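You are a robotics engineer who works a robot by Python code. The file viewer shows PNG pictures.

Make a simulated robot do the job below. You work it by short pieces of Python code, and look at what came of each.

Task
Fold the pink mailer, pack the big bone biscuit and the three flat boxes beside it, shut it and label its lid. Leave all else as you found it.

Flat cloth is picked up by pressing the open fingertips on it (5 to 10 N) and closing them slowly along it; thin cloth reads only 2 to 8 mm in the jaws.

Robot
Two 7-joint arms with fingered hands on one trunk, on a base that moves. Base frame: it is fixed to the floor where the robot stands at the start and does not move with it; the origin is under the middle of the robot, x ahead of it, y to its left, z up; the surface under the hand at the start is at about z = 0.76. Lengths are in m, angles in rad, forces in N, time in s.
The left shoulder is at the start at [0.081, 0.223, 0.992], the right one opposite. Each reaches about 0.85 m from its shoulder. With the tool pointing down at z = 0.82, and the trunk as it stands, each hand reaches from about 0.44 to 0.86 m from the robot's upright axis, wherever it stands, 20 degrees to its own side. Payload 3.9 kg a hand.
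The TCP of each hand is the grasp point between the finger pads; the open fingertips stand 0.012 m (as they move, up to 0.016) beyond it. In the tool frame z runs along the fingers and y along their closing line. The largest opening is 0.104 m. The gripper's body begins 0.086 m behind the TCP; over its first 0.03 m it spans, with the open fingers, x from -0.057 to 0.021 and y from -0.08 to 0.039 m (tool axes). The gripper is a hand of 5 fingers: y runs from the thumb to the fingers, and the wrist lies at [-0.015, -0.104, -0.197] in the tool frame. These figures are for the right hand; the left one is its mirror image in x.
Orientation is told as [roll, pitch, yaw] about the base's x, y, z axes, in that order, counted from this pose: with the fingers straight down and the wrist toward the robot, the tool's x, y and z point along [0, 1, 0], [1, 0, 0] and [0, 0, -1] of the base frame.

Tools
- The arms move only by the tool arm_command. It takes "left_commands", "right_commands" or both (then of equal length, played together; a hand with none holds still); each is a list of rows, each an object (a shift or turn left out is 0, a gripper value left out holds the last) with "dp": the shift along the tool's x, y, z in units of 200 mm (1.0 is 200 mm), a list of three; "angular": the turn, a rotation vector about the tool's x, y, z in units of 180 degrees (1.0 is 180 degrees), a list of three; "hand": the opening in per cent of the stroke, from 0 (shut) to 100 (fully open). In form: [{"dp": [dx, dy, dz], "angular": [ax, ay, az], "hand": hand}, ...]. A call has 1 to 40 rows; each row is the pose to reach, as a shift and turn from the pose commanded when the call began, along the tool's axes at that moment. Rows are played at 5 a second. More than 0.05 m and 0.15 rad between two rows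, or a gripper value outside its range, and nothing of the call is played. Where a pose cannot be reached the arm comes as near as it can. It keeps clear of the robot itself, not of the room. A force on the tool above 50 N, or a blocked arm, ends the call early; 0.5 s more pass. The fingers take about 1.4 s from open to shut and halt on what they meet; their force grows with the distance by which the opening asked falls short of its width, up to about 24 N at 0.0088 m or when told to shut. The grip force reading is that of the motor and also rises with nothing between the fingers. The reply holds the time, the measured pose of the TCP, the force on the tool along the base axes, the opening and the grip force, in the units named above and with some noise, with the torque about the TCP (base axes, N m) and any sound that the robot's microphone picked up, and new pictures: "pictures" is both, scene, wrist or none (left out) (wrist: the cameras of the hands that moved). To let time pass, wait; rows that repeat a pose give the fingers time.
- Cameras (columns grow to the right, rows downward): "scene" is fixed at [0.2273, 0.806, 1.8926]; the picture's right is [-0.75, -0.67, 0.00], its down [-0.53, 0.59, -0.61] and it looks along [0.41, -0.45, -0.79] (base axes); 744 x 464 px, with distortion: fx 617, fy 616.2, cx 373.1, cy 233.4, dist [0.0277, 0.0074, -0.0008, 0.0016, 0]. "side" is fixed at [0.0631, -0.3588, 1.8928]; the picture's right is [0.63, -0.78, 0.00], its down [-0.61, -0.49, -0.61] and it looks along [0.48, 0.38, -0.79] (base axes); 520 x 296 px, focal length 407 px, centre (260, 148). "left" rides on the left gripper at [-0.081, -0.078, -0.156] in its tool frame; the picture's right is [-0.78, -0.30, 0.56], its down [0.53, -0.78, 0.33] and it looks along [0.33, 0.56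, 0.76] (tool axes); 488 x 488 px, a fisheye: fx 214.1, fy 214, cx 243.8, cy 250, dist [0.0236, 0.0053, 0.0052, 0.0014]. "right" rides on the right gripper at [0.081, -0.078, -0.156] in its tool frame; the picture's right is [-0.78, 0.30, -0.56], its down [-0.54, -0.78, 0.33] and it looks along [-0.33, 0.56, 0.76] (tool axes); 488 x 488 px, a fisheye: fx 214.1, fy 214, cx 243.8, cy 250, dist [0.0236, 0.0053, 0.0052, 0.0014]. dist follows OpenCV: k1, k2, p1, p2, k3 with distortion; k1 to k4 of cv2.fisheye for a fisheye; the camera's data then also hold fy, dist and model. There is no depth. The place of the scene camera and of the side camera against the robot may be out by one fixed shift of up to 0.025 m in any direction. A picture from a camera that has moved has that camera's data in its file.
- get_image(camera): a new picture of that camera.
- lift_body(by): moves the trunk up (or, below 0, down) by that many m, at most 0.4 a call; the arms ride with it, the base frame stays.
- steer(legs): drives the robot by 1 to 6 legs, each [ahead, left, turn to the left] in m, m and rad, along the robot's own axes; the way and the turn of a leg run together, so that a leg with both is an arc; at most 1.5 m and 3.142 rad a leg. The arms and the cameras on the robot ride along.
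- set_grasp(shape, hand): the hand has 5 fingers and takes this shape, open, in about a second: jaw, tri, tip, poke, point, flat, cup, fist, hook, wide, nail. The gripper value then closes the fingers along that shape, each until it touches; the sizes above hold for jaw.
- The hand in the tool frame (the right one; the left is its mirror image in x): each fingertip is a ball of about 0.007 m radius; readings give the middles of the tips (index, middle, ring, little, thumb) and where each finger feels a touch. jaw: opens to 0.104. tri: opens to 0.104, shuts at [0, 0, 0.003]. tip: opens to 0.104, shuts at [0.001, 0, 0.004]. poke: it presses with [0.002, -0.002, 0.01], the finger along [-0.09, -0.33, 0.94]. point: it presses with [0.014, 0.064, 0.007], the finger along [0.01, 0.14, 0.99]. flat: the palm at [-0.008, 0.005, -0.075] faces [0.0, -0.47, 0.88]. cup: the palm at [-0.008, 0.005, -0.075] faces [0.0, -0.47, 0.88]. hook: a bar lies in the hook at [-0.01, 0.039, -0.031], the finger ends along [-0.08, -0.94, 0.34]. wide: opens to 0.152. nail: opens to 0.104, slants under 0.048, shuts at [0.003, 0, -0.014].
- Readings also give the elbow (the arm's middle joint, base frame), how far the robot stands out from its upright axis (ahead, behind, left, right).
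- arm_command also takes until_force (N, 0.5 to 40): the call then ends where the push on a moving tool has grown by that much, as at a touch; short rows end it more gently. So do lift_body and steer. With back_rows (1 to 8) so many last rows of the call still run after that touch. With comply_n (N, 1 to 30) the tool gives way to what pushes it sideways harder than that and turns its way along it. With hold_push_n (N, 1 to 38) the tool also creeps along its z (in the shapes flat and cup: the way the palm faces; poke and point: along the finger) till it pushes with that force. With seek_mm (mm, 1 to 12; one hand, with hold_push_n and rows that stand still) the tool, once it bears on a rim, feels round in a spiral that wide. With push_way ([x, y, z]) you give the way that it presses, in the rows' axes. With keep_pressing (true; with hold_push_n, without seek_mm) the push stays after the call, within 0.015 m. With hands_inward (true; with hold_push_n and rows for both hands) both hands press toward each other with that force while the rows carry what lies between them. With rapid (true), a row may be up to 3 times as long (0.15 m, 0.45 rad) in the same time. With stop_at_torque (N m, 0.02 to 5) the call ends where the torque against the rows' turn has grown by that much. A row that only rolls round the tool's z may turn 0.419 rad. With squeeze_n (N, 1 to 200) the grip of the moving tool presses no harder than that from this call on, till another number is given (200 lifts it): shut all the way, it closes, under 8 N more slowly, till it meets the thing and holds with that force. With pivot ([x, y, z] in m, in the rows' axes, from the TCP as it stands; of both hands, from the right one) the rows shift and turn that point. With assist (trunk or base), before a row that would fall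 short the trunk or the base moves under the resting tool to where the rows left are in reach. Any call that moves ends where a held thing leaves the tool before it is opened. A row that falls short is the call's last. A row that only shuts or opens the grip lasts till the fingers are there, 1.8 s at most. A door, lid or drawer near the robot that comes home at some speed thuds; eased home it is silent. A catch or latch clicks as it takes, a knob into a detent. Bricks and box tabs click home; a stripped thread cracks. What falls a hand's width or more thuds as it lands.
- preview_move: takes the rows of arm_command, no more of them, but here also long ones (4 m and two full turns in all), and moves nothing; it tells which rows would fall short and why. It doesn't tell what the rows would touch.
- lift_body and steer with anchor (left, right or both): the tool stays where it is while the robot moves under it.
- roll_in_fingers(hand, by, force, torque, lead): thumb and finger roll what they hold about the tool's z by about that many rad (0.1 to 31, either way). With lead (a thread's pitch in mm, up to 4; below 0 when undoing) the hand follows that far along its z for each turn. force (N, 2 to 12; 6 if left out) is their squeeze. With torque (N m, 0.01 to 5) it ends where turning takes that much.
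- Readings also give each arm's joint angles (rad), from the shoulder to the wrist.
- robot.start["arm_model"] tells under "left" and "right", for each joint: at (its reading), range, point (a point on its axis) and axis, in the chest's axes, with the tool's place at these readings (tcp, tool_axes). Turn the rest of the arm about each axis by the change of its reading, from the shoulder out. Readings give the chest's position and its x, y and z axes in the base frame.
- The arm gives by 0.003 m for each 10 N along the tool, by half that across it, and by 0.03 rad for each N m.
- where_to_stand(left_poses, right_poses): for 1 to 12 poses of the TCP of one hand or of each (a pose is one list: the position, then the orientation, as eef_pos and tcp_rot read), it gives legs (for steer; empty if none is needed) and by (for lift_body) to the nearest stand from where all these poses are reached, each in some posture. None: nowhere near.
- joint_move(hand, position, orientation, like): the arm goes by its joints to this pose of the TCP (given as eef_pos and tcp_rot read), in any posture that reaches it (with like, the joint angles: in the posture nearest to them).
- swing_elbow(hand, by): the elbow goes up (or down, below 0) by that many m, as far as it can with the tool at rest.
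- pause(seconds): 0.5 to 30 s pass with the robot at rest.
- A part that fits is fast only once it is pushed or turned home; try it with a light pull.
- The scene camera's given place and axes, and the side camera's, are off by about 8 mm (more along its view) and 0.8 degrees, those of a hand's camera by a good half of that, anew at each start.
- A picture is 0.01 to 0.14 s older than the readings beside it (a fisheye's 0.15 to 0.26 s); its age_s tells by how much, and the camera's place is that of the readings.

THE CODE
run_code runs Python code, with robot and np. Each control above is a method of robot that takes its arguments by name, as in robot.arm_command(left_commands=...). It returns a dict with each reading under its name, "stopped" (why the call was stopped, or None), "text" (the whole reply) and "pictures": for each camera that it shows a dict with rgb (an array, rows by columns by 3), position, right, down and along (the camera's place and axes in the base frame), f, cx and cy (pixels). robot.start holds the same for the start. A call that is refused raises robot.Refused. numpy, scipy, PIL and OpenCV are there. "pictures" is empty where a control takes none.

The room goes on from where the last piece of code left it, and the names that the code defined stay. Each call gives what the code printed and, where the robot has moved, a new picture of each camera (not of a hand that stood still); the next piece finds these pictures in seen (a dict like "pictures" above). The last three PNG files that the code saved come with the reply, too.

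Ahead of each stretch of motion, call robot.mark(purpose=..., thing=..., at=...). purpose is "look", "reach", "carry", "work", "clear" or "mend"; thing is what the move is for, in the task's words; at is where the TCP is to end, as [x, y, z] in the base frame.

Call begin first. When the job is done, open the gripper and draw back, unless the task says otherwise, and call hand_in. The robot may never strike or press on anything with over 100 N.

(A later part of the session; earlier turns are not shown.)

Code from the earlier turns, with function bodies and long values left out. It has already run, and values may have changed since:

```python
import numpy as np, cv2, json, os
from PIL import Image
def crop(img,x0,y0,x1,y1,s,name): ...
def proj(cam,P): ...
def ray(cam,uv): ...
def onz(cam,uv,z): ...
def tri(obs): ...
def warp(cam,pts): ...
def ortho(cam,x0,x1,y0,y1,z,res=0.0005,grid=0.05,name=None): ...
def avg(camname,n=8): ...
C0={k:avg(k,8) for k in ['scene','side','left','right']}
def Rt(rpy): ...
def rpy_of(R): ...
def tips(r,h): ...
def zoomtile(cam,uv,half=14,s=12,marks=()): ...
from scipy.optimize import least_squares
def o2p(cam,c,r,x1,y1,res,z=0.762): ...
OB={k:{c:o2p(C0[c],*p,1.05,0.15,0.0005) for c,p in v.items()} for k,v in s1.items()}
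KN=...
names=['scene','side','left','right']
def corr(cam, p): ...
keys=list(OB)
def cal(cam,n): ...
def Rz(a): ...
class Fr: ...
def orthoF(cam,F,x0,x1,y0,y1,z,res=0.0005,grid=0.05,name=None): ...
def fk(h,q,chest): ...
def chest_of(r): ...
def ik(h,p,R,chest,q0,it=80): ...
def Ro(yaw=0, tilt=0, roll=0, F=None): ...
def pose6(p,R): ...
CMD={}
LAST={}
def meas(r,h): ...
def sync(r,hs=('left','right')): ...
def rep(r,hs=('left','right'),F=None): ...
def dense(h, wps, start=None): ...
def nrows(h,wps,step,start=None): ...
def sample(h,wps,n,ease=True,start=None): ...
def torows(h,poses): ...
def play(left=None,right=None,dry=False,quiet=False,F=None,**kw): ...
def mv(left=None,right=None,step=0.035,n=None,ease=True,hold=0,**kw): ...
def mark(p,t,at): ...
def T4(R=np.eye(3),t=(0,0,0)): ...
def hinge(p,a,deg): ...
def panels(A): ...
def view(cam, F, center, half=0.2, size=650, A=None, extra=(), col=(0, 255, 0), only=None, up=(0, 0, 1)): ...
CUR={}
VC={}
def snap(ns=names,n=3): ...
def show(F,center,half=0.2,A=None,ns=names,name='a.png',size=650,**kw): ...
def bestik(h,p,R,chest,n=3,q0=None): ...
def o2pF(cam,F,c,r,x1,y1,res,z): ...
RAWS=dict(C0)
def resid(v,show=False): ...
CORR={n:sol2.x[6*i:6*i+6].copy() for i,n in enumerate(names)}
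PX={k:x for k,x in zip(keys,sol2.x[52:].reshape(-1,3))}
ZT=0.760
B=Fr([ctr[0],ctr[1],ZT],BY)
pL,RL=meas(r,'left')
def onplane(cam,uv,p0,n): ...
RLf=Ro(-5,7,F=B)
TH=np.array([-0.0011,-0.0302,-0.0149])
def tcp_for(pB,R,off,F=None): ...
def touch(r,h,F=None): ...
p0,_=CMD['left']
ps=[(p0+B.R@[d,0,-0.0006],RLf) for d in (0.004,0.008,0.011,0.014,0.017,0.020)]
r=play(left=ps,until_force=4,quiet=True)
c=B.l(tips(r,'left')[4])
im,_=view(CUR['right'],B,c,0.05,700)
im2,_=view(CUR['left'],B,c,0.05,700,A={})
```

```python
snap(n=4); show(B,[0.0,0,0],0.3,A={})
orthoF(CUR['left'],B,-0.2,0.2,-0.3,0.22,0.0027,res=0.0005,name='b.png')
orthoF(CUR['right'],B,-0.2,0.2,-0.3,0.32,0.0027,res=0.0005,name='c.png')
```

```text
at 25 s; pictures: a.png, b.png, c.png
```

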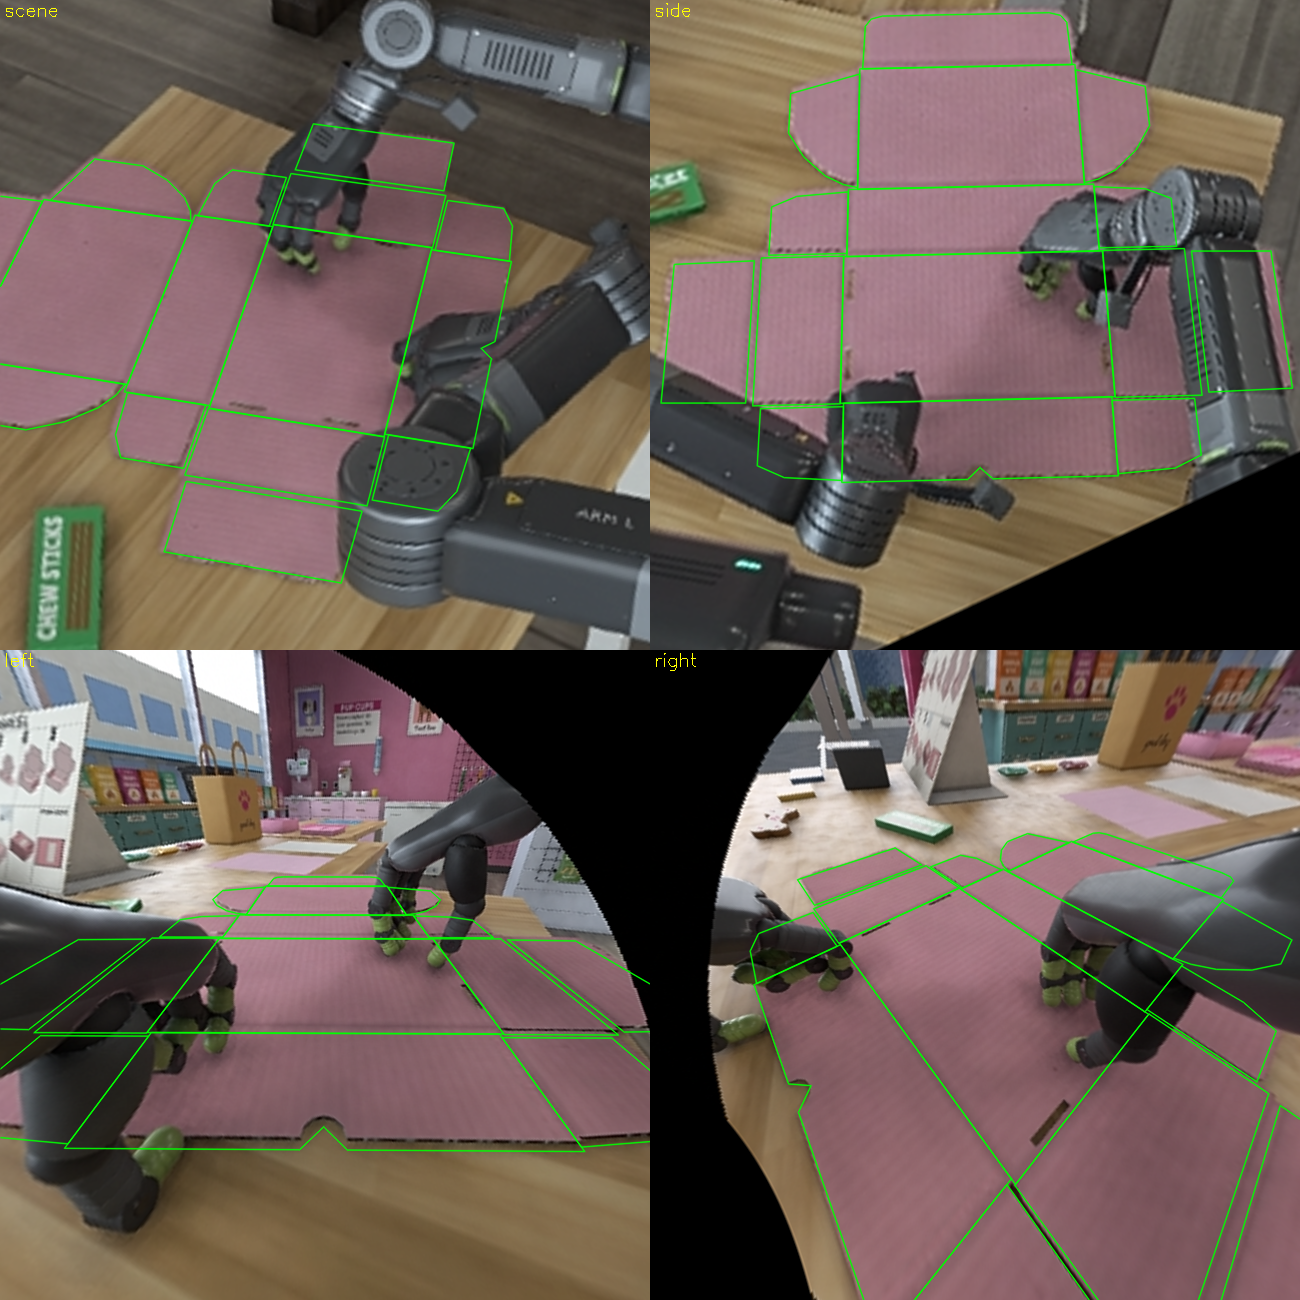

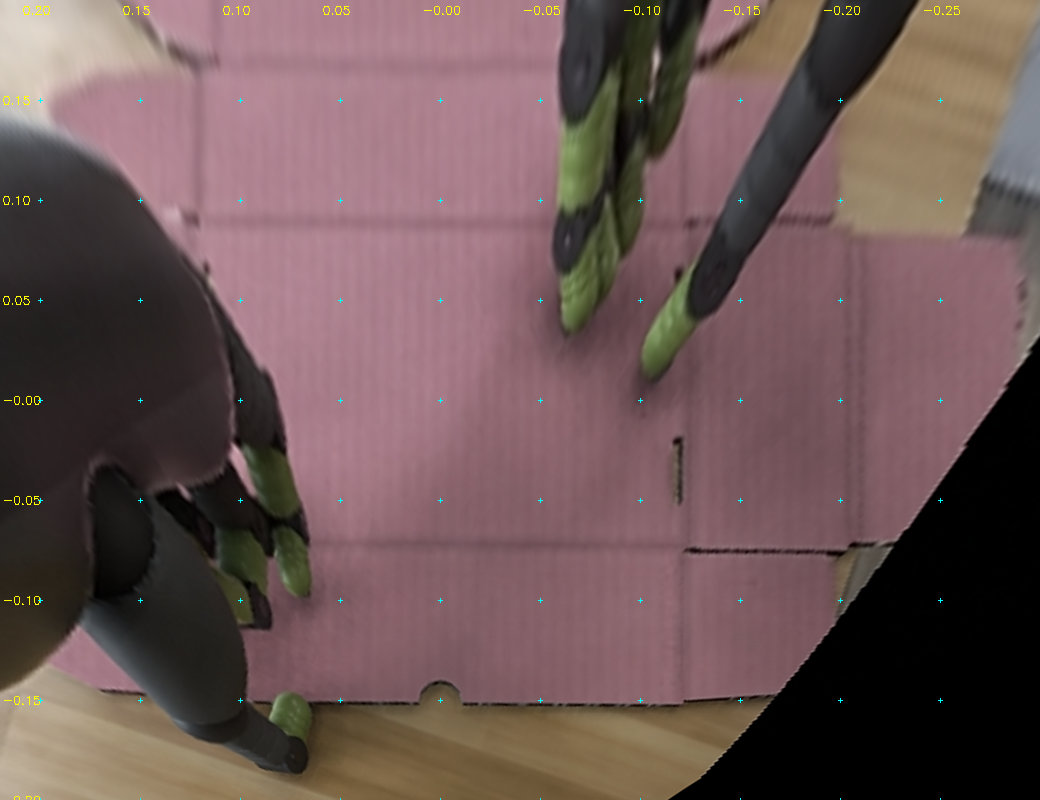

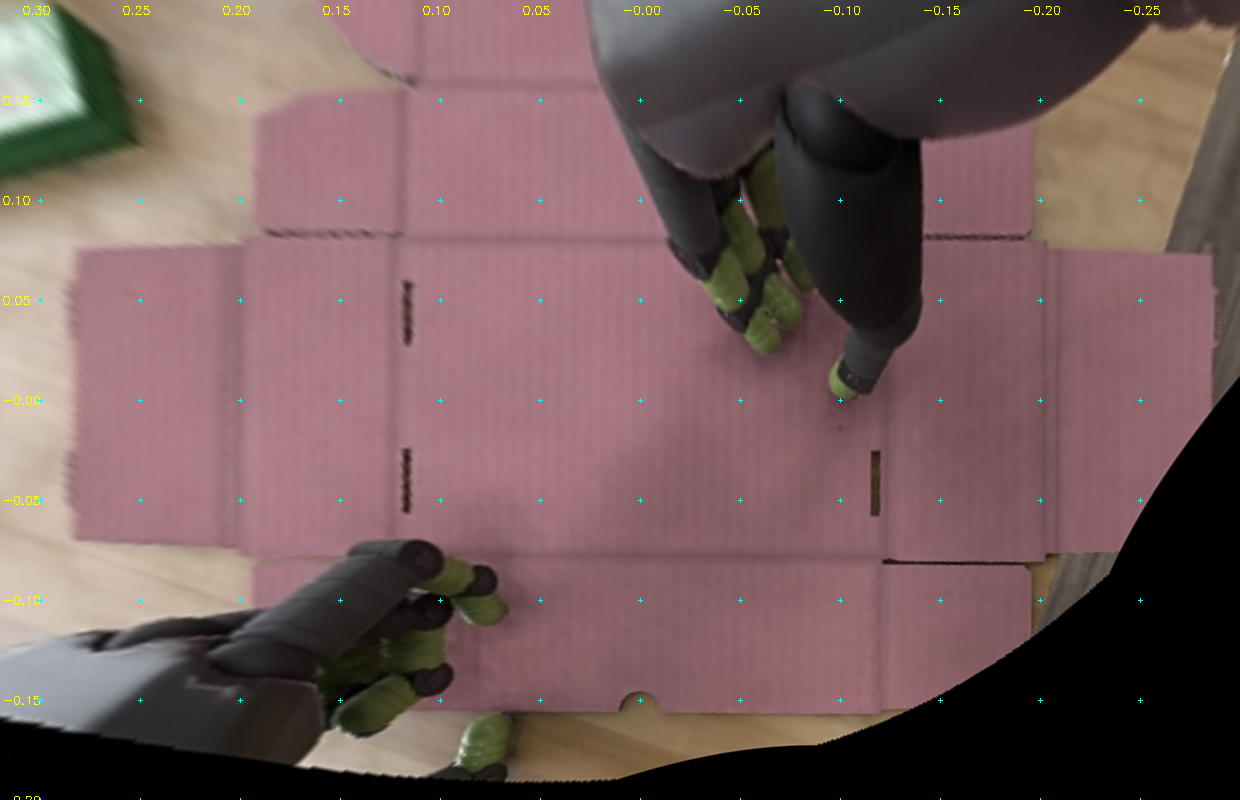

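```python
RAW3=avg('left',6)
for k,p in dict(H=(678,470),I=(685,551),J=(688,222),C=(198,220),Q=(218,62),R=(697,66)).items():
    OB[k]['left3']=o2pF(CUR['left'],B,*p,0.2,0.22,0.0005,0.0027)
RAWS['left3']=RAW3
EXTRA=[('left3',B.w([-0.1566,-0.12,0.0027]),o2pF(CUR['left'],B,683,704,0.2,0.22,0.0005,0.0027)),('left3',B.w([-0.1455,0,0.0027]),o2pF(CUR['left'],B,440,682,0.2,0.22,0.0005,0.0027))]
def resL(p):
    r=[]
    for n in ('left','left2','left3'):
        j=['left','left2','left3'].index(n); c=corr(RAWS[n],p[:6]+p[6+6*j:12+6*j])
        for k in keys:
            if n in OB[k]: r+=list((proj(c,PX[k])-OB[k][n])/0.5)
        for nn,x,uv in EXTRA:
            if nn==n: r+=list((proj(c,x)-uv)/0.5)
    c=corr(RAWS['left'],p[:6])
    for cn,x,uv,s in KN:
        if cn=='left': r+=list((proj(c,x)-np.array(uv))/s)
    r+=list((p[6:].reshape(3,6)/[.0005,.0005,.0005,.002,.002,.002]).ravel())+list(p[:3]/0.004)+list(p[3:6]/0.008)
    return np.array(r)
s3=least_squares(resL,np.r_[CORR['left'],np.zeros(18)],x_scale=0.01); print(CORR['left'],s3.x[:6],s3.x[6:].reshape(3,6),s3.cost,np.abs(s3.fun).max())
p0,_=CMD['left']
r=play(left=[(p0+B.R@[0.003,0,-0.0002],RLf)]*3,quiet=True); rep(r,('left',),B); print(B.l(tips(r,'left'))[[0,4]],touch(r,'left'))
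```

```text
[ 0.0004  0.0001  0.006  -0.0067 -0.0036  0.0034] [ 0.0023  0.001   0.0044 -0.0099 -0.0084  0.0016] [[-0.0001 -0.0006  0.0006  0.0007  0.0007  0.0007]
 [-0.0003 -0.0006  0.0002  0.0049 -0.0004  0.0011]
 [ 0.0006  0.0012 -0.0007 -0.0062 -0.0002 -0.0017]] 107.70741378299034 9.219825271357763
t 26.0 stopped: None
  left w [ 0.5878 -0.1593  0.7567] ('B', array([-0.1268,  0.0704, -0.0033])) rpy [ 0.1 -7.   8.9] F [-1.5, -0.5, 2.5] M [-0.03, 0.1, 0.01] gap 0.0436 gf 0.1 q [1.782, 0.316, -1.696, 2.014, 0.756, -1.742, 1.916]
   left_mean force : [-2.03, -0.36, 2.04]
   left_touch : [None, None, None, None, [0.0024, -0.0301, -0.0071]]
   right_mean force : [-2.47, -0.37, 9.31]
   right_still pressing with : 9
   right_touch : [None, None, None, None, [0.0039, -0.0245, 0.0122]]
   left joints allow a turn about the tool's z of : [4.538, -1.222]
[[-0.0995  0.0667  0.0144]
 [-0.1589  0.072   0.0076]] [None, None, None, None, [-0.1572, 0.0756, 0.0001]]
at 26 s; pictures: scene, side
```

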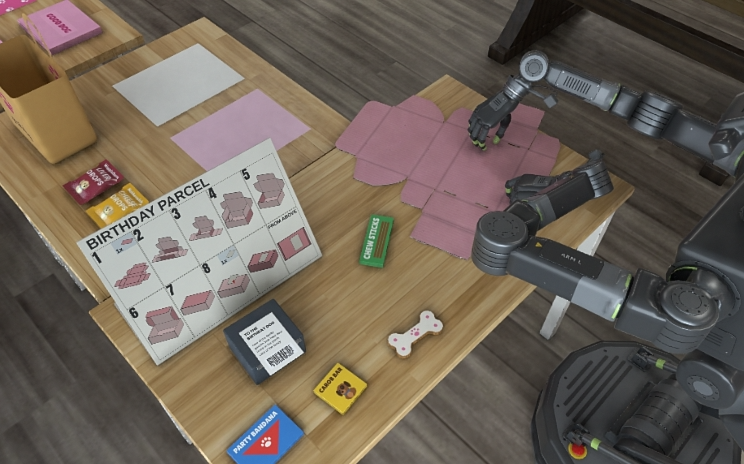

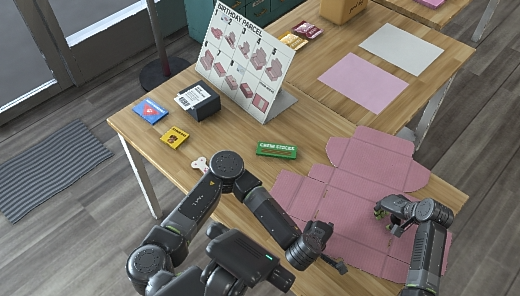

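```python
p0,_=CMD['left']
ps=[(p0+B.R@np.array([dx,0,dz]),RLf) for dx,dz in ((0.0015,0),(0.0025,0.002),(0.003,0.005),(0.0035,0.008),(0.0045,0.012))]
r=play(left=ps,quiet=True); rep(r,('left',),B); print(B.l(tips(r,'left'))[[0,4]],touch(r,'left'))
snap(['right','left'],4)
c=B.l(tips(r,'left')[4])
im,_=view(CUR['right'],B,c,0.06,700); im2,_=view(CUR['left'],B,c,0.06,700)
Image.fromarray(np.hstack([im,im2])).save('a.png')
```

```text
t 27.5 stopped: None
  left w [ 0.5924 -0.1591  0.7679] ('B', array([-0.1223,  0.0694,  0.0079])) rpy [-0.1 -7.1  8.9] F [0.1, 0.2, 0.2] M [-0.01, 0.01, 0.0] gap 0.043 gf 0.0 q [1.799, 0.323, -1.676, 2.009, 0.775, -1.744, 1.892]
   right_still pressing with : 9
   right_touch : [None, [-0.0069, 0.0176, 0.0119], None, None, [0.002, -0.0242, 0.0119]]
   left joints allow a turn about the tool's z of : [4.538, -1.222]
[[-0.095   0.0658  0.0256]
 [-0.1544  0.0711  0.0187]] None
at 28 s; pictures: scene, left, side, a.png
```

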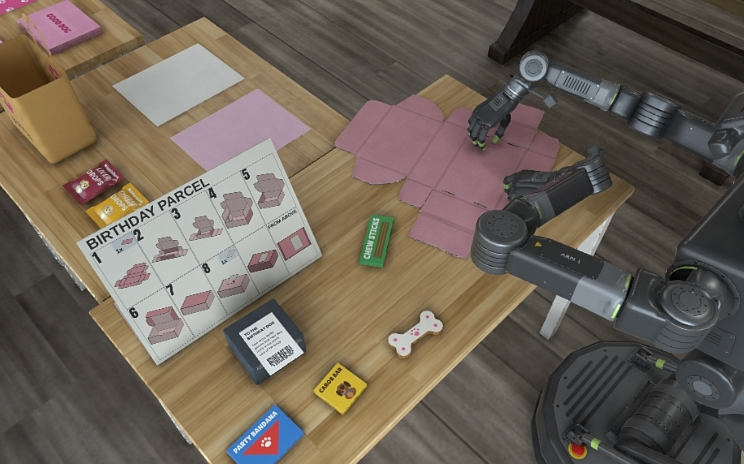

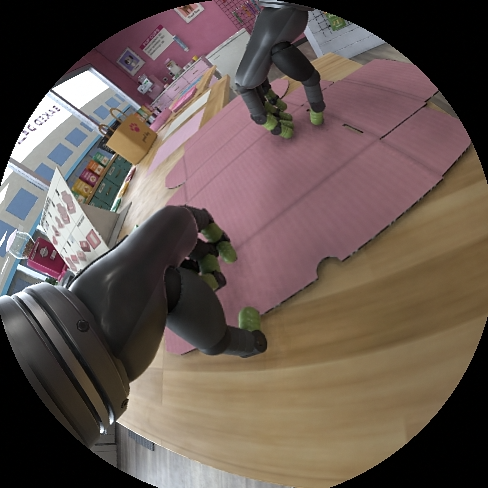

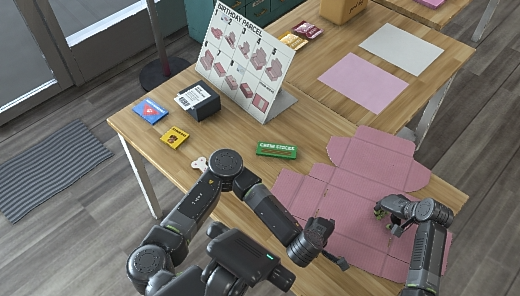

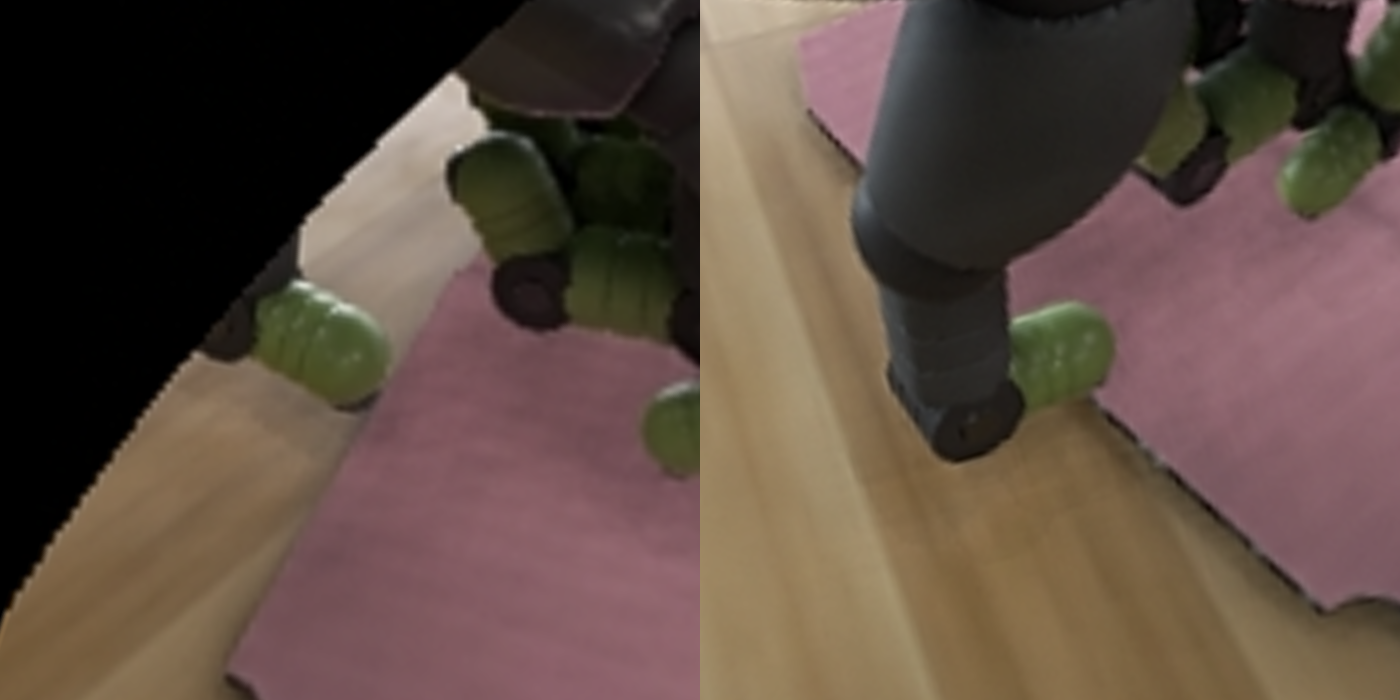

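```python
CORR['left']=s3.x[:6].copy()
def pinkness(im):
    f=im.astype(np.float32)+1; R_,G_,B_=f[...,0],f[...,1],f[...,2]
    return np.clip(((B_-G_)/(R_+G_+B_)*100+1.0)/1.6,0,1)*np.clip(((R_-G_)/(R_+G_+B_)*100-5)/3,0,1)
def outline_pts(A,which=None,step=0.006):
    # free edges of the blank: points, outward directions
    P=panels(A); free={'f':[2,3,4,5],'feL':[1,2,3],'feR':[1,2,3],'beL':[1,2,3],'beR':[1,2,3],'wL':[0,1,2,3,4,5],'wR':[0,1,2,3,4,5],'t':[1,2,3,4,5,6,7],'iL':[0,1,2],'iR':[0,1,2]}
    free['f']=[2,5]; out=[];nn=[]
    for n,es in free.items():
        if which and n not in which: continue
        p=P[n]; c=p.mean(0)
        for e in es:
            a,b=p[e],p[(e+1)%len(p)]; Ln=np.linalg.norm(b-a); t=(b-a)/Ln; o=(a-c)-t*((a-c)@t); o/=np.linalg.norm(o)
            for u in np.arange(step/2,Ln,step): out.append(a+t*u); nn.append(o)
    return np.array(out),np.array(nn)
def fit_flat(F,cams=('scene','side'),A={},which=None,rng_=0.012,iters=4):
    P,N=outline_pts(A,which); P=P+[0,0,0.001]
    for it in range(iters):
        rows=[];rhs=[]; ds=np.linspace(-rng_,rng_,49)
        for cn in cams:
            cam=CUR[cn]; S_=F.w(P[:,None,:]+ds[None,:,None]*N[:,None,:]); im=warp(cam,S_); pk=pinkness(im)
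            f=im.astype(float)+1; wood=(f[...,0]-f[...,2])/f.sum(-1)
            for i in range(len(P)):
                if pk[i,:5].mean()>0.8 and pk[i,-5:].mean()<0.15 and im[i,-5:].mean()>60 and wood[i,-5:].mean()>0.06:
                    e=ds[0]+pk[i].sum()*(ds[1]-ds[0]); rows.append([N[i,0],N[i,1],P[i,0]*N[i,1]-P[i,1]*N[i,0],1]); rhs.append(e)
        M=np.array(rows); y=np.array(rhs); s=least_squares(lambda v:M@v-y,np.zeros(4),loss='soft_l1',f_scale=0.001).x
        F=Fr(F.w([s[0],s[1],0]),F.yaw+s[2]); rng_=max(0.007,rng_*0.7)
    print('fit',cams,len(y),F.o,round(np.degrees(F.yaw),2),'bias',round(s[3],4),'rms',np.std(M@s-y).round(4)); return F
keep=dict(CUR); CUR.update({k:cal(C0[k],k) for k in names}); B0=B; fit_flat(B0); CUR.update(keep)
snap(n=4); Bn=fit_flat(B); fit_flat(B,('right',)); fit_flat(B,('left',)); print(B.l(Bn.o))
```

```text
fit ('scene', 'side') 540 [ 0.7284 -0.1957  0.76  ] 14.21 bias -0.0009 rms 0.0013
fit ('scene', 'side') 402 [ 0.734  -0.1951  0.76  ] 13.19 bias -0.0008 rms 0.0013
fit ('right',) 187 [ 0.7319 -0.1966  0.76  ] 13.29 bias -0.0 rms 0.0015
fit ('left',) 142 [ 0.7319 -0.1939  0.76  ] 13.06 bias -0.0005 rms 0.0016
[ 0.006  -0.0003  0.    ]
at 28 s; pictures: none, as the robot has not moved
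```

```python
B=Fr([0.733,-0.1955,ZT],np.radians(13.2))
RP_=Ro(-75,22,F=B)
PK={'left':np.array([-0.002,0.0,0.0035]),'right':np.array([0.002,0.0,0.0035])}
mark('mend','pink mailer front wall',B.w([-0.168,0.035,0.012]))
print(bestik('left',B.w([-0.168,0.035,0.01]),RP_,chest_of(LAST['r']))[:3],bestik('left',B.w([-0.03,0.035,0.05]),RP_,chest_of(LAST['r']))[:3])
mv(left=[(B.w([-0.168,0.04,0.05]),RP_)],dry=True)
```

```text
(np.float64(2.196992798880228e-16), array([ 1.1362,  0.6239, -1.0425,  2.1145,  0.8414, -0.9084,  0.3176]), np.float64(0.3987292002964322)) (np.float64(3.108819446301507e-16), array([ 1.308 ,  0.5489, -0.9335,  1.6405,  1.2784, -0.8958, -0.1582]), np.float64(0.8727320404514141))
PREVIEW 13 rows: every row is in reach
left fingertips at the last pose, as now bent (base frame): [[0.57, -0.215, 0.833], [0.558, -0.173, 0.852], [0.57, -0.16, 0.859], [0.579, -0.151, 0.864], [0.544, -0.167, 0.812]]
at 28 s; pictures: scene, side
```

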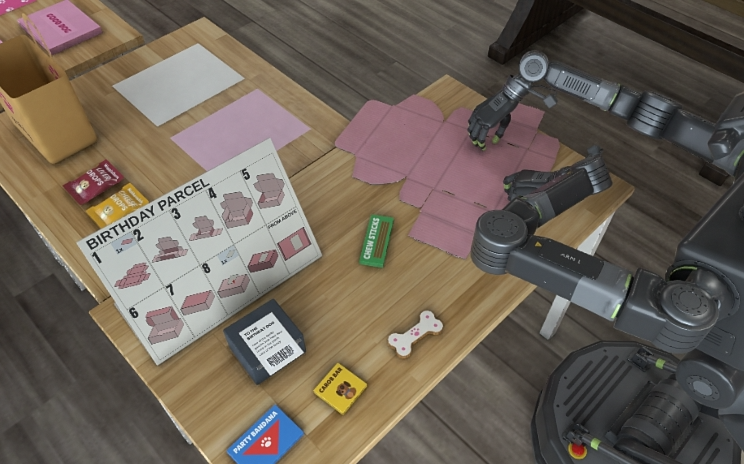

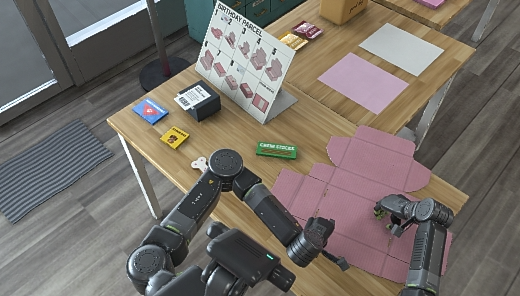

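```python
r=mv(left=[(B.w([-0.145,0.055,0.045]),Ro(-35,12,F=B)),(B.w([-0.168,0.035,0.05]),RP_)],quiet=True)
r=robot.set_grasp(shape='poke',hand='left'); print(r['left_fingertips'],r['left_finger_gap'])
r=play(right=[CMD['right']]*2,hold_push_n=18,keep_pressing=True,F=B)
snap(n=4); print(B.l(tips(r,'left')))
show(B,[-0.16,0.05,0.07],{'scene':0.15,'side':0.15,'left':0.07,'right':0.1})
```

```text
[[-0.0007, 0.0059, 0.0049], [0.0094, -0.0026, -0.04], [0.0249, -0.0078, -0.0502], [0.0391, -0.0096, -0.0571], [-0.0096, 0.0007, -0.0392]] 0.0
t 33.7 stopped: None
  left w [ 0.5612 -0.2012  0.8088] ('B', array([-0.1686,  0.0337,  0.0488])) rpy [  0.1 -22.2 -61.9] F [-0.2, 0.6, -0.5] M [0.0, 0.03, 0.02] gap 0.0 gf 0.0 q [1.873, 0.71, -1.773, 2.14, 0.764, -0.546, 0.899]
  right w [ 0.7696 -0.2721  0.7745] ('B', array([ 0.0181, -0.0829,  0.0145])) rpy [-0.2  0.1 69.5] F [0.7, -1.5, 17.1] M [-0.37, 0.17, 0.02] gap 0.0286 gf 0.1 q [1.59, 0.237, -0.99, 0.752, 1.525, -1.326, -0.906]
   left_mean force : [0.21, 0.04, 0.1]
   right_mean force : [2.1, -1.22, 12.92]
   right_still pressing with : 18
   right_touch : [None, [-0.0069, 0.018, 0.0124], None, None, [0.0044, -0.0247, 0.0125]]
   right joints allow a turn about the tool's z of : [2.618, -0.175]
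[[-0.1706  0.0313  0.0456]
 [-0.1654  0.0555  0.0907]
 [-0.1515  0.0669  0.0972]
 [-0.1401  0.0738  0.1027]
 [-0.1786  0.0493  0.0854]]
at 34 s; pictures: scene, left, side, a.png
```

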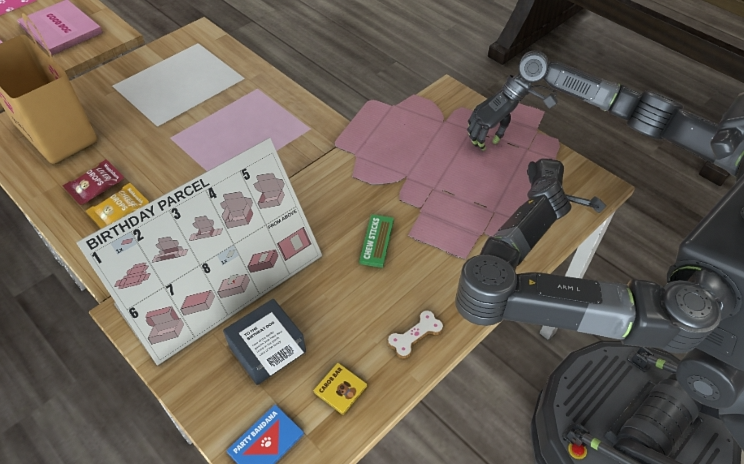

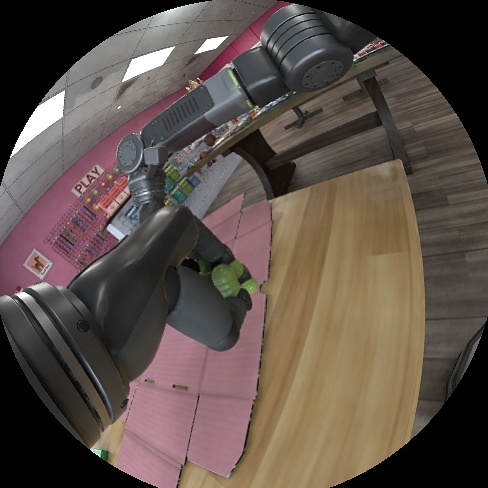

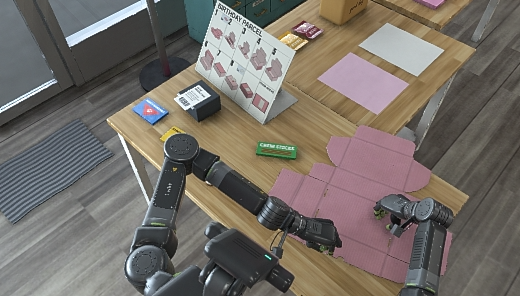

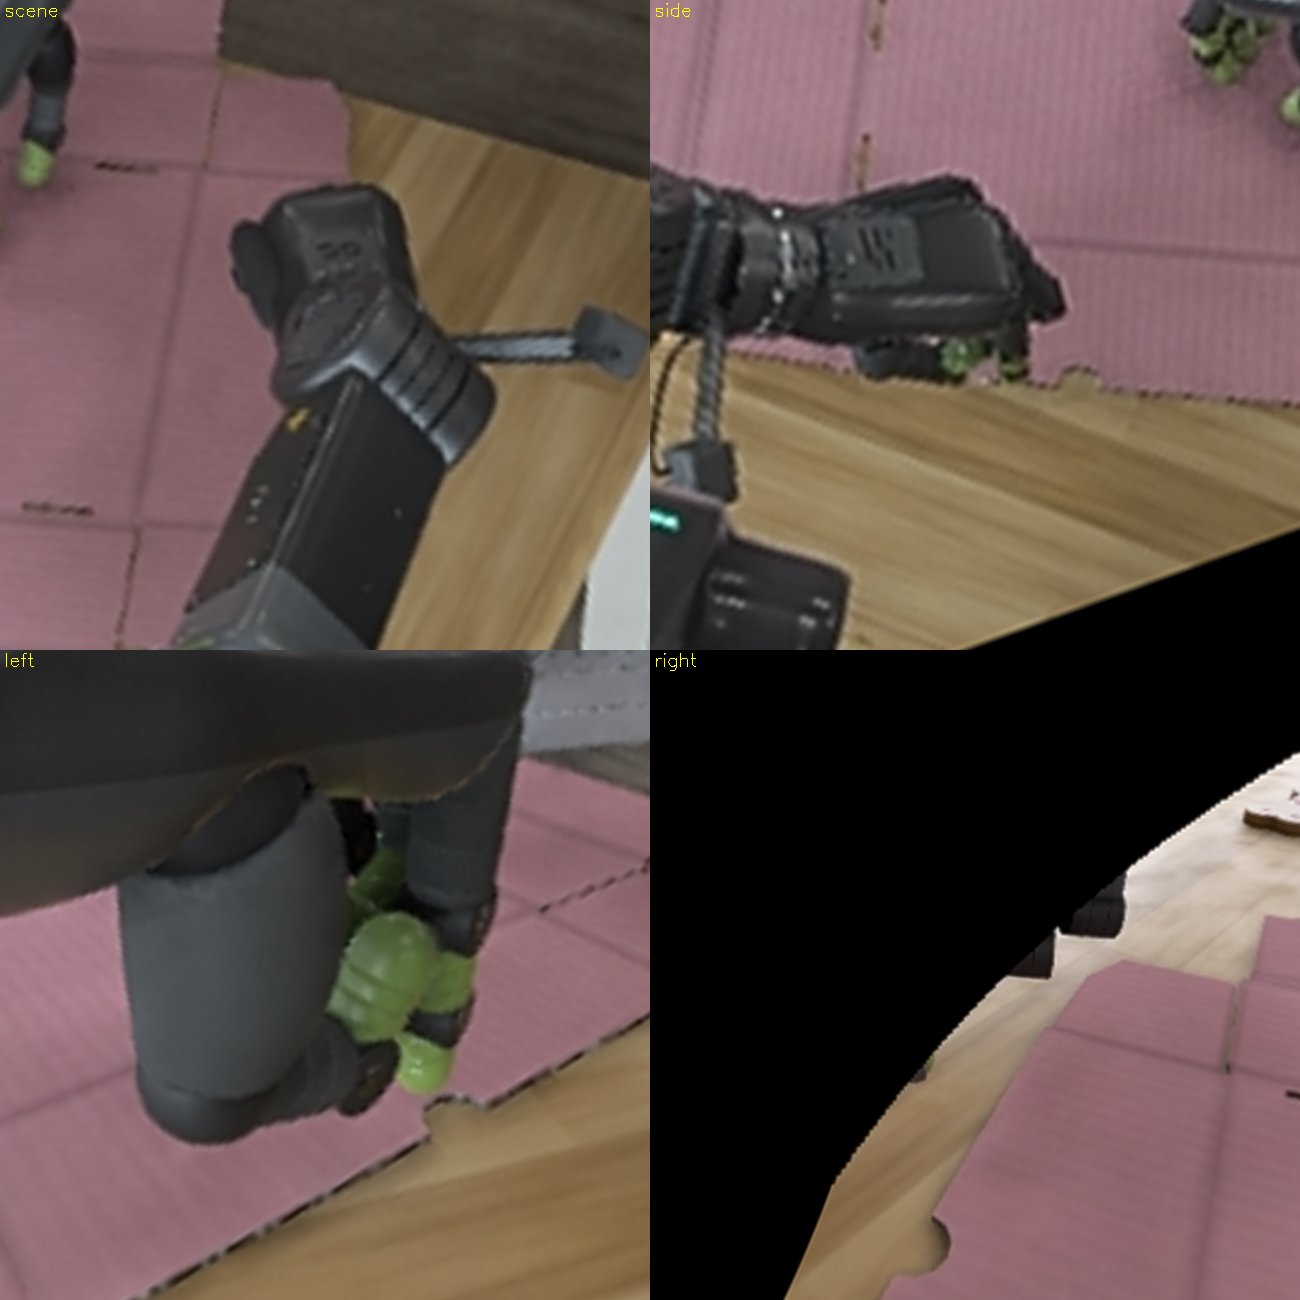

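```python
r=LAST['r']; pL,RL=meas(r,'left')
for nm,uv in (('IP',(368,1078-650)),('MCP',(205,1085-650)),('tip',(392,955-650)),('ix',(425,1065-650))):
    for xo in (-0.005,-0.015):
        w=onplane(VC['left'],uv,pL+RL@[xo,0,0],RL[:,0]); print(nm,xo,RL.T@(w-pL),B.l(w))
Bn=fit_flat(B)
PK['left']=np.array([-0.0007,0.0059,0.0049]); PK['right']=PK['left']*[-1,1,1]
mark('reach','pink mailer front wall',tcp_for([-0.166,0.035,0.007],RP_,PK['left']))
r=mv(left=[(tcp_for([-0.168,0.035,0.015],RP_,PK['left']),RP_)],n=3,quiet=True)
r=mv(left=[(tcp_for([-0.168,0.035,0.002],RP_,PK['left']),RP_)],n=5,ease=False,until_force=2,quiet=True); rep(r,('left',),B); print(B.l(tips(r,'left'))[[0,4]],touch(r,'left'))
```

```text
IP -0.005 [-0.005  -0.017  -0.0139] [-0.1788  0.0526  0.0552]
IP -0.015 [-0.015  -0.0249 -0.032 ] [-0.1922  0.0637  0.069 ]
MCP -0.005 [-0.005  -0.0478 -0.0541] [-0.1902  0.0949  0.0809]
MCP -0.015 [-0.015  -0.0517 -0.067 ] [-0.202   0.1005  0.0913]
tip -0.005 [-0.005  -0.0009 -0.0359] [-0.1772  0.0462  0.0817]
tip -0.015 [-0.015  -0.0109 -0.0511] [-0.1907  0.0582  0.092 ]
ix -0.005 [-0.005   0.0002  0.0041] [-0.1729  0.0307  0.045 ]
ix -0.015 [-0.015  -0.0099 -0.0163] [-0.187   0.0446  0.0601]
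fit ('scene', 'side') 414 [ 0.7339 -0.1951  0.76  ] 13.17 bias -0.0009 rms 0.0014
t 37.2 stopped: stopped in row 5 (left hand): the force on the tool changed by as much as was asked; the commanded pose now lies on the row's line, as far along as the tool got
  left w [ 0.5579 -0.1949  0.7692] ('B', array([-0.1703,  0.0406,  0.0092])) rpy [  0.1 -22.2 -61.9] F [0.0, -0.1, 0.5] M [-0.03, 0.04, -0.01] gap 0.0 gf 0.0 q [1.777, 0.73, -1.789, 2.136, 0.623, -0.525, 0.935]
   left_touch : [[-0.0014, -0.0015, 0.0092], None, None, None, None]
   right_still pressing with : 18
   right_touch : [[0.0107, 0.0211, 0.0113], [-0.0062, 0.0178, 0.0121], None, None, [0.004, -0.0238, 0.012]]
   left joints allow a turn about the tool's z of : [3.316, -2.269]
   stopped in row 5 (left hand) : the force on the tool changed by as much as was asked; the commanded pose now lies on the row's line, as far along as the tool got
[[-0.1718  0.0381  0.0069]
 [-0.1804  0.0562  0.0458]] [[-0.1711, 0.0382, 0.0001], None, None, None, None]
at 37 s; pictures: scene, left, side
```

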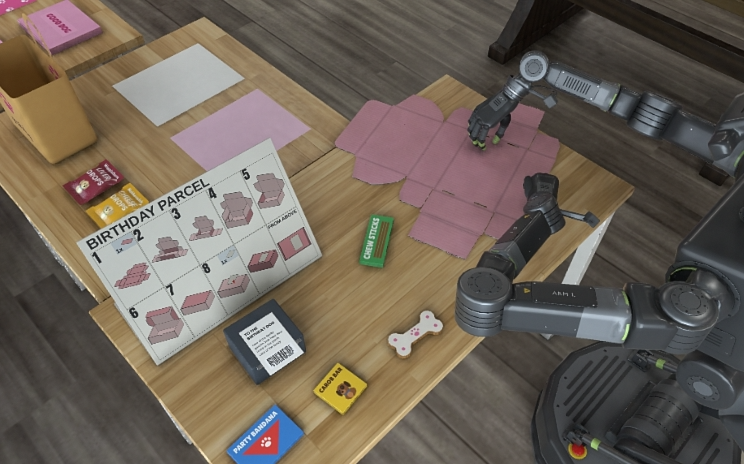

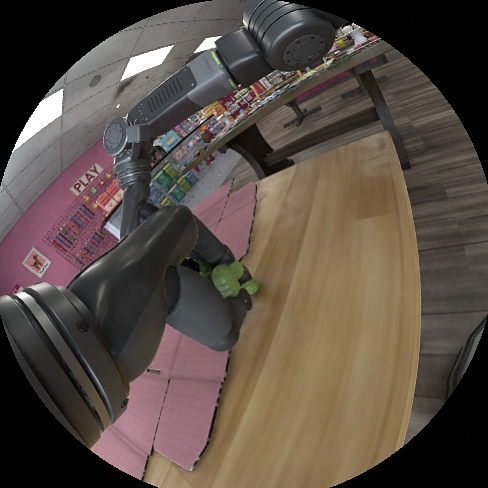

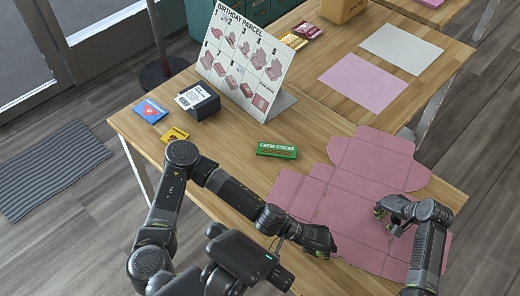

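```python
PK['left']=np.array(r['left_fingertips'][0]); print(PK['left']); PK['right']=PK['left']*[-1,1,1]
mark('work','pink mailer front wall',tcp_for([-0.15,0.037,0.03],RP_,PK['left']))
p0,_=CMD['left']
ps=[(p0+B.R@[d,0,0],RP_) for d in (0.005,0.009,0.012,0.014,0.014,0.014)]
r=play(left=ps,quiet=True); rep(r,('left',),B); print(B.l(tips(r,'left'))[[0]],touch(r,'left'),r['left_fingertips'][0])
```

```text
[-0.0021  0.001   0.0029]
t 38.4 stopped: None
  left w [ 0.5703 -0.1924  0.7691] ('B', array([-0.1577,  0.0402,  0.0091])) rpy [ -0.3 -21.6 -61.8] F [-3.2, -1.3, 1.8] M [-0.02, 0.01, -0.01] gap 0.0 gf 0.1 q [1.81, 0.721, -1.817, 2.091, 0.684, -0.48, 0.895]
   left_mean force : [-3.05, -1.37, 1.15]
   left_touch : [[0.0018, -0.0004, 0.0083], None, None, None, None]
   right_mean force : [0.58, -1.72, 17.72]
   right_still pressing with : 18
   right_touch : [[0.0102, 0.0212, 0.0126], None, None, None, [0.0045, -0.0233, 0.0119]]
   left joints allow a turn about the tool's z of : [3.491, -2.443]
[[-0.1603  0.041   0.0056]] [[-0.1553, 0.038, 0.0012], None, None, None, None] [-0.0023, -0.0026, 0.0027]
at 38 s; pictures: scene, left, side
```

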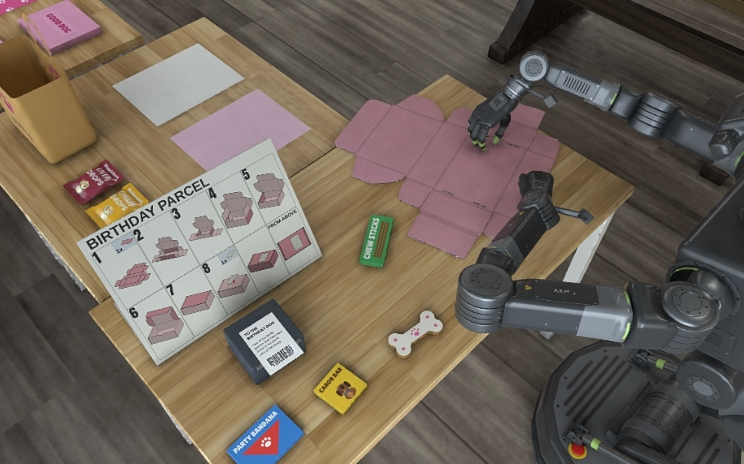

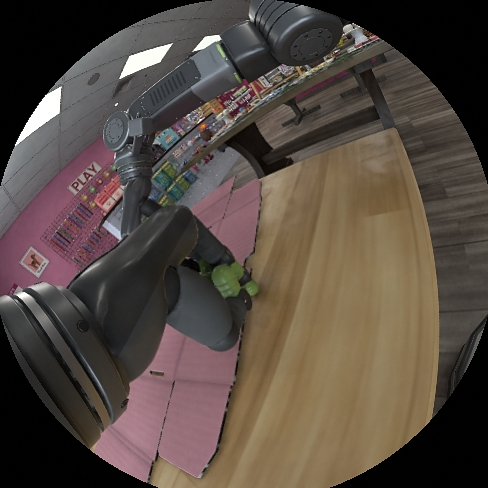

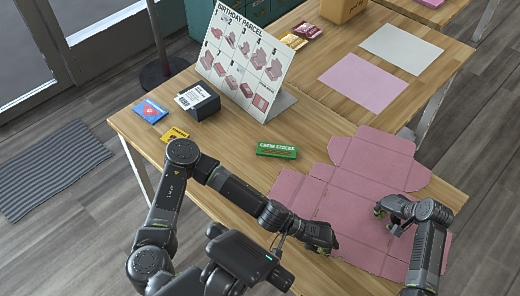

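```python
pA,_=CMD['left']
def arcF(phi,extra): a=np.radians(phi); rr=0.078-extra; return pA+B.R@np.array([0.078-rr*np.cos(a),0,rr*np.sin(a)])
ps=[(arcF(a,e),RP_) for a,e in ((0,0.001),(1.5,0.0012),(3.5,0.0012),(6,0.0012),(9,0.0012),(13,0.001),(18,0.001))]
r=play(left=ps,quiet=True); rep(r,('left',),B); print(B.l(tips(r,'left'))[[0]],touch(r,'left'),r['left_fingertips'][0])
snap(n=3); show(B,[-0.13,0.0,0.02],{'scene':0.2,'side':0.2,'left':0.12,'right':0.15},A={})
```

```text
t 40.3 stopped: None
  left w [ 0.577  -0.1897  0.7926] ('B', array([-0.1506,  0.0413,  0.0326])) rpy [  0.  -21.7 -61.8] F [0.1, -1.2, 0.2] M [0.01, -0.02, 0.02] gap 0.0 gf 0.1 q [1.895, 0.723, -1.833, 2.087, 0.789, -0.469, 0.859]
   right_still pressing with : 18
   right_touch : [[0.0105, 0.0208, 0.0121], None, None, None, [0.0044, -0.0229, 0.0123]]
   left joints allow a turn about the tool's z of : [0.349, -2.443]
[[-0.1531  0.042   0.0291]] None [-0.0023, -0.0026, 0.0027]
at 40 s; pictures: scene, left, side, a.png
```

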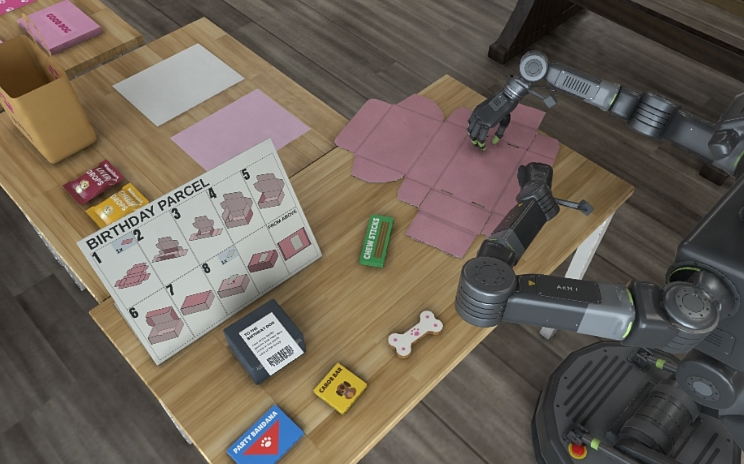

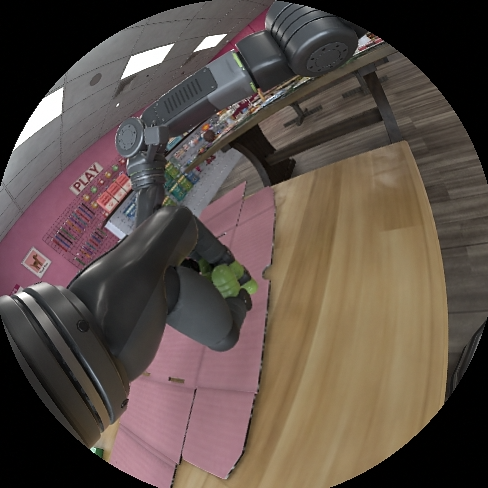

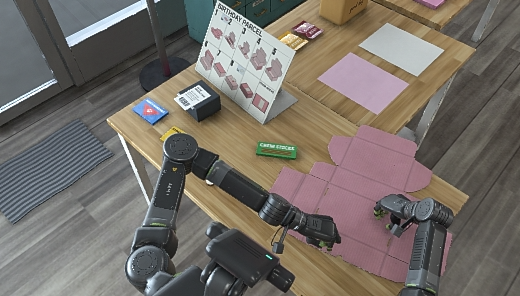

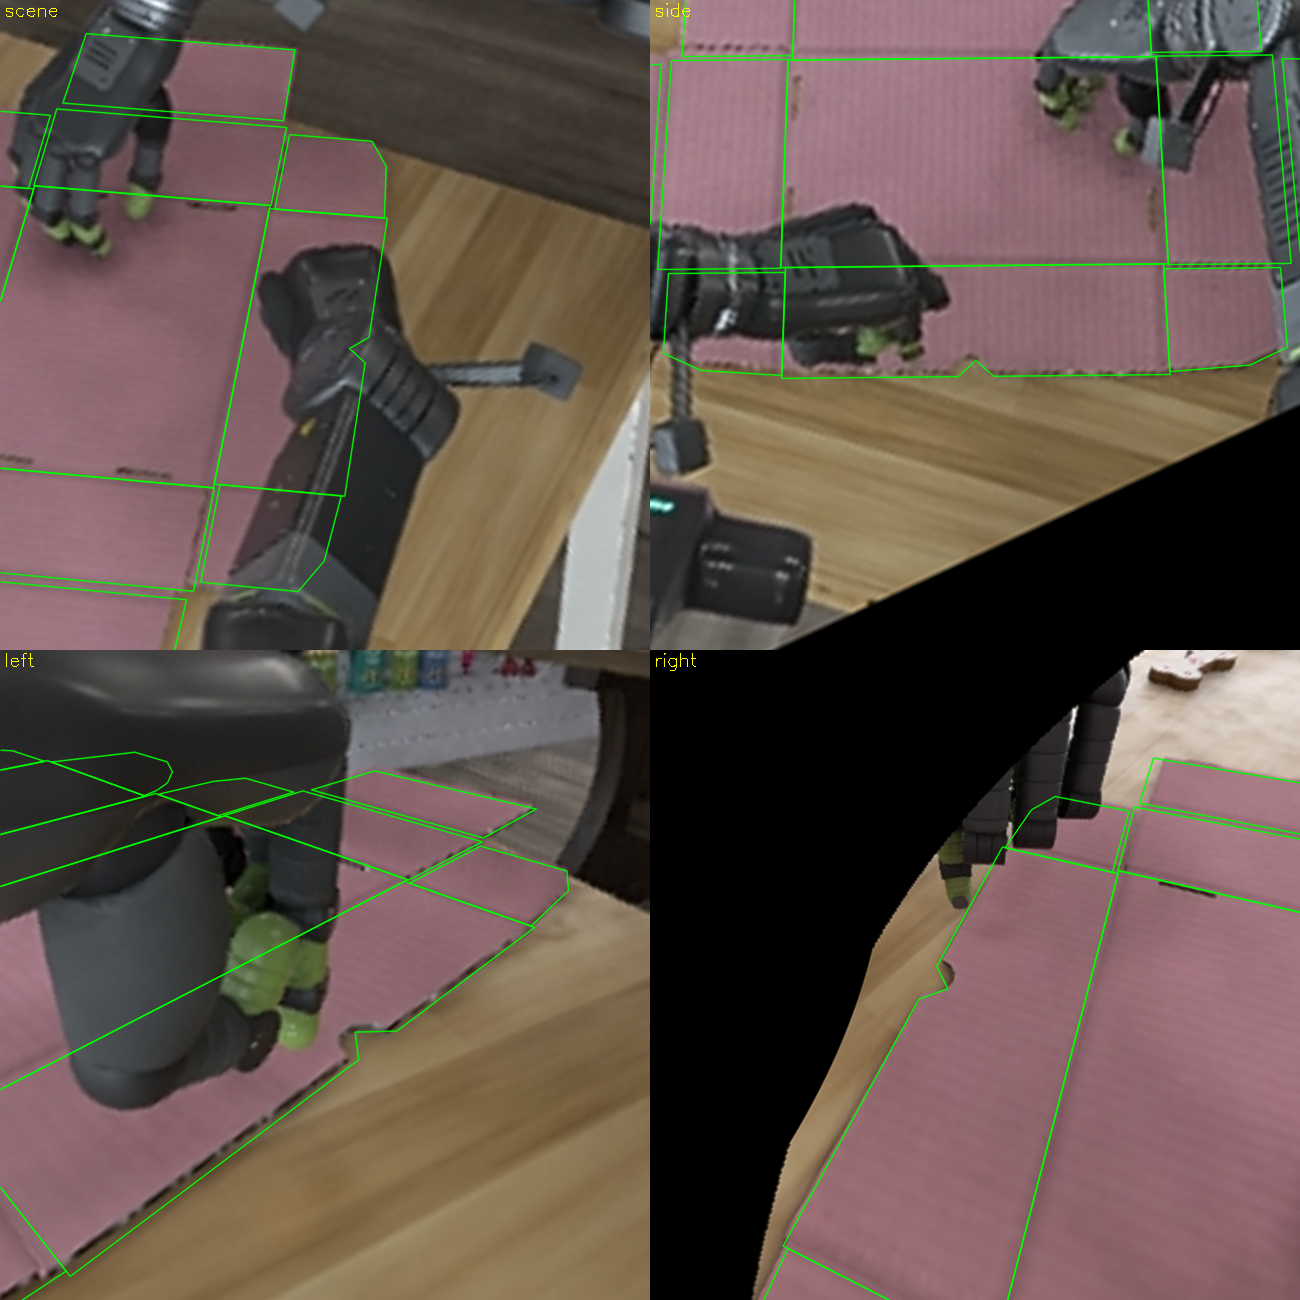

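```python
B=fit_flat(B); B=Fr(B.o-[0.0008,0.0004,0],B.yaw)
PK['left']=np.array([-0.0023,-0.0024,0.0028]); PK['right']=PK['left']*[-1,1,1]
RP_=Ro(-102,20,F=B); YP=-0.028
def FB(r,h,F=None): return ((F or B).R.T@np.array(r.get(h+'_mean force',r[h+'_contact_force']))).round(2)
def way(h,dB,F=None): return [float(x) for x in CMD[h][1].T@((F or B).R@np.array(dB,float))]
mark('mend','pink mailer front wall',tcp_for([-0.164,YP,0.007],RP_,PK['left']))
W=[(tcp_for([-0.175,0.0,0.025],Ro(-90,21,F=B),PK['left']),Ro(-90,21,F=B)),(tcp_for([-0.18,YP,0.0085],RP_,PK['left']),RP_)]
pv=mv(left=W,dry=True)
if pv['text'].startswith('every'):
    r=mv(left=W,quiet=True)
    p0,_=CMD['left']
    r=play(left=[(p0+B.R@[d,0,0],RP_) for d in (0,0,0,0.002,0.005,0.008,0.010,0.010,0.010)],hold_push_n=3,push_way=way('left',[0,0,-1]),quiet=True)
    rep(r,('left',),B); print(B.l(tips(r,'left'))[[0]],touch(r,'left'),r['left_fingertips'][0],FB(r,'left'))
```

```text
fit ('scene', 'side') 429 [ 0.7362 -0.1935  0.76  ] 12.14 bias -0.0008 rms 0.0014
PREVIEW 5 rows: every row is in reach
left fingertips at the last pose, as now bent (base frame): [[0.565, -0.258, 0.768], [0.578, -0.241, 0.814], [0.594, -0.234, 0.82], [0.607, -0.23, 0.826], [0.563, -0.243, 0.809]]
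t 44.2 stopped: None
  left w [ 0.5783 -0.2578  0.7696] ('B', array([-0.1671, -0.0295,  0.0096])) rpy [ -0.3 -19.8 -90. ] F [-1.9, 1.2, 3.3] M [-0.02, 0.05, -0.02] gap 0.0 gf 0.1 q [2.327, 0.143, -2.539, 1.672, 0.995, 0.452, 0.878]
   left_mean force : [-0.99, -0.34, 2.6]
   left_touch : [[-0.0057, 0.0031, 0.0111], None, None, None, None]
   right_mean force : [0.62, 0.16, 16.75]
   right_still pressing with : 18
   right_touch : [[0.0098, 0.0199, 0.0119], [-0.0061, 0.019, 0.0117], None, None, [0.0042, -0.0239, 0.0122]]
   left joints allow a turn about the tool's z of : [2.269, -3.142]
[[-0.1695 -0.0307  0.0077]] [[-0.1741, -0.0348, 0.0002], None, None, None, None] [-0.0021, 0.001, 0.0024] [-1.04 -0.12  2.6 ]
at 44 s; pictures: scene, right, left, side
```

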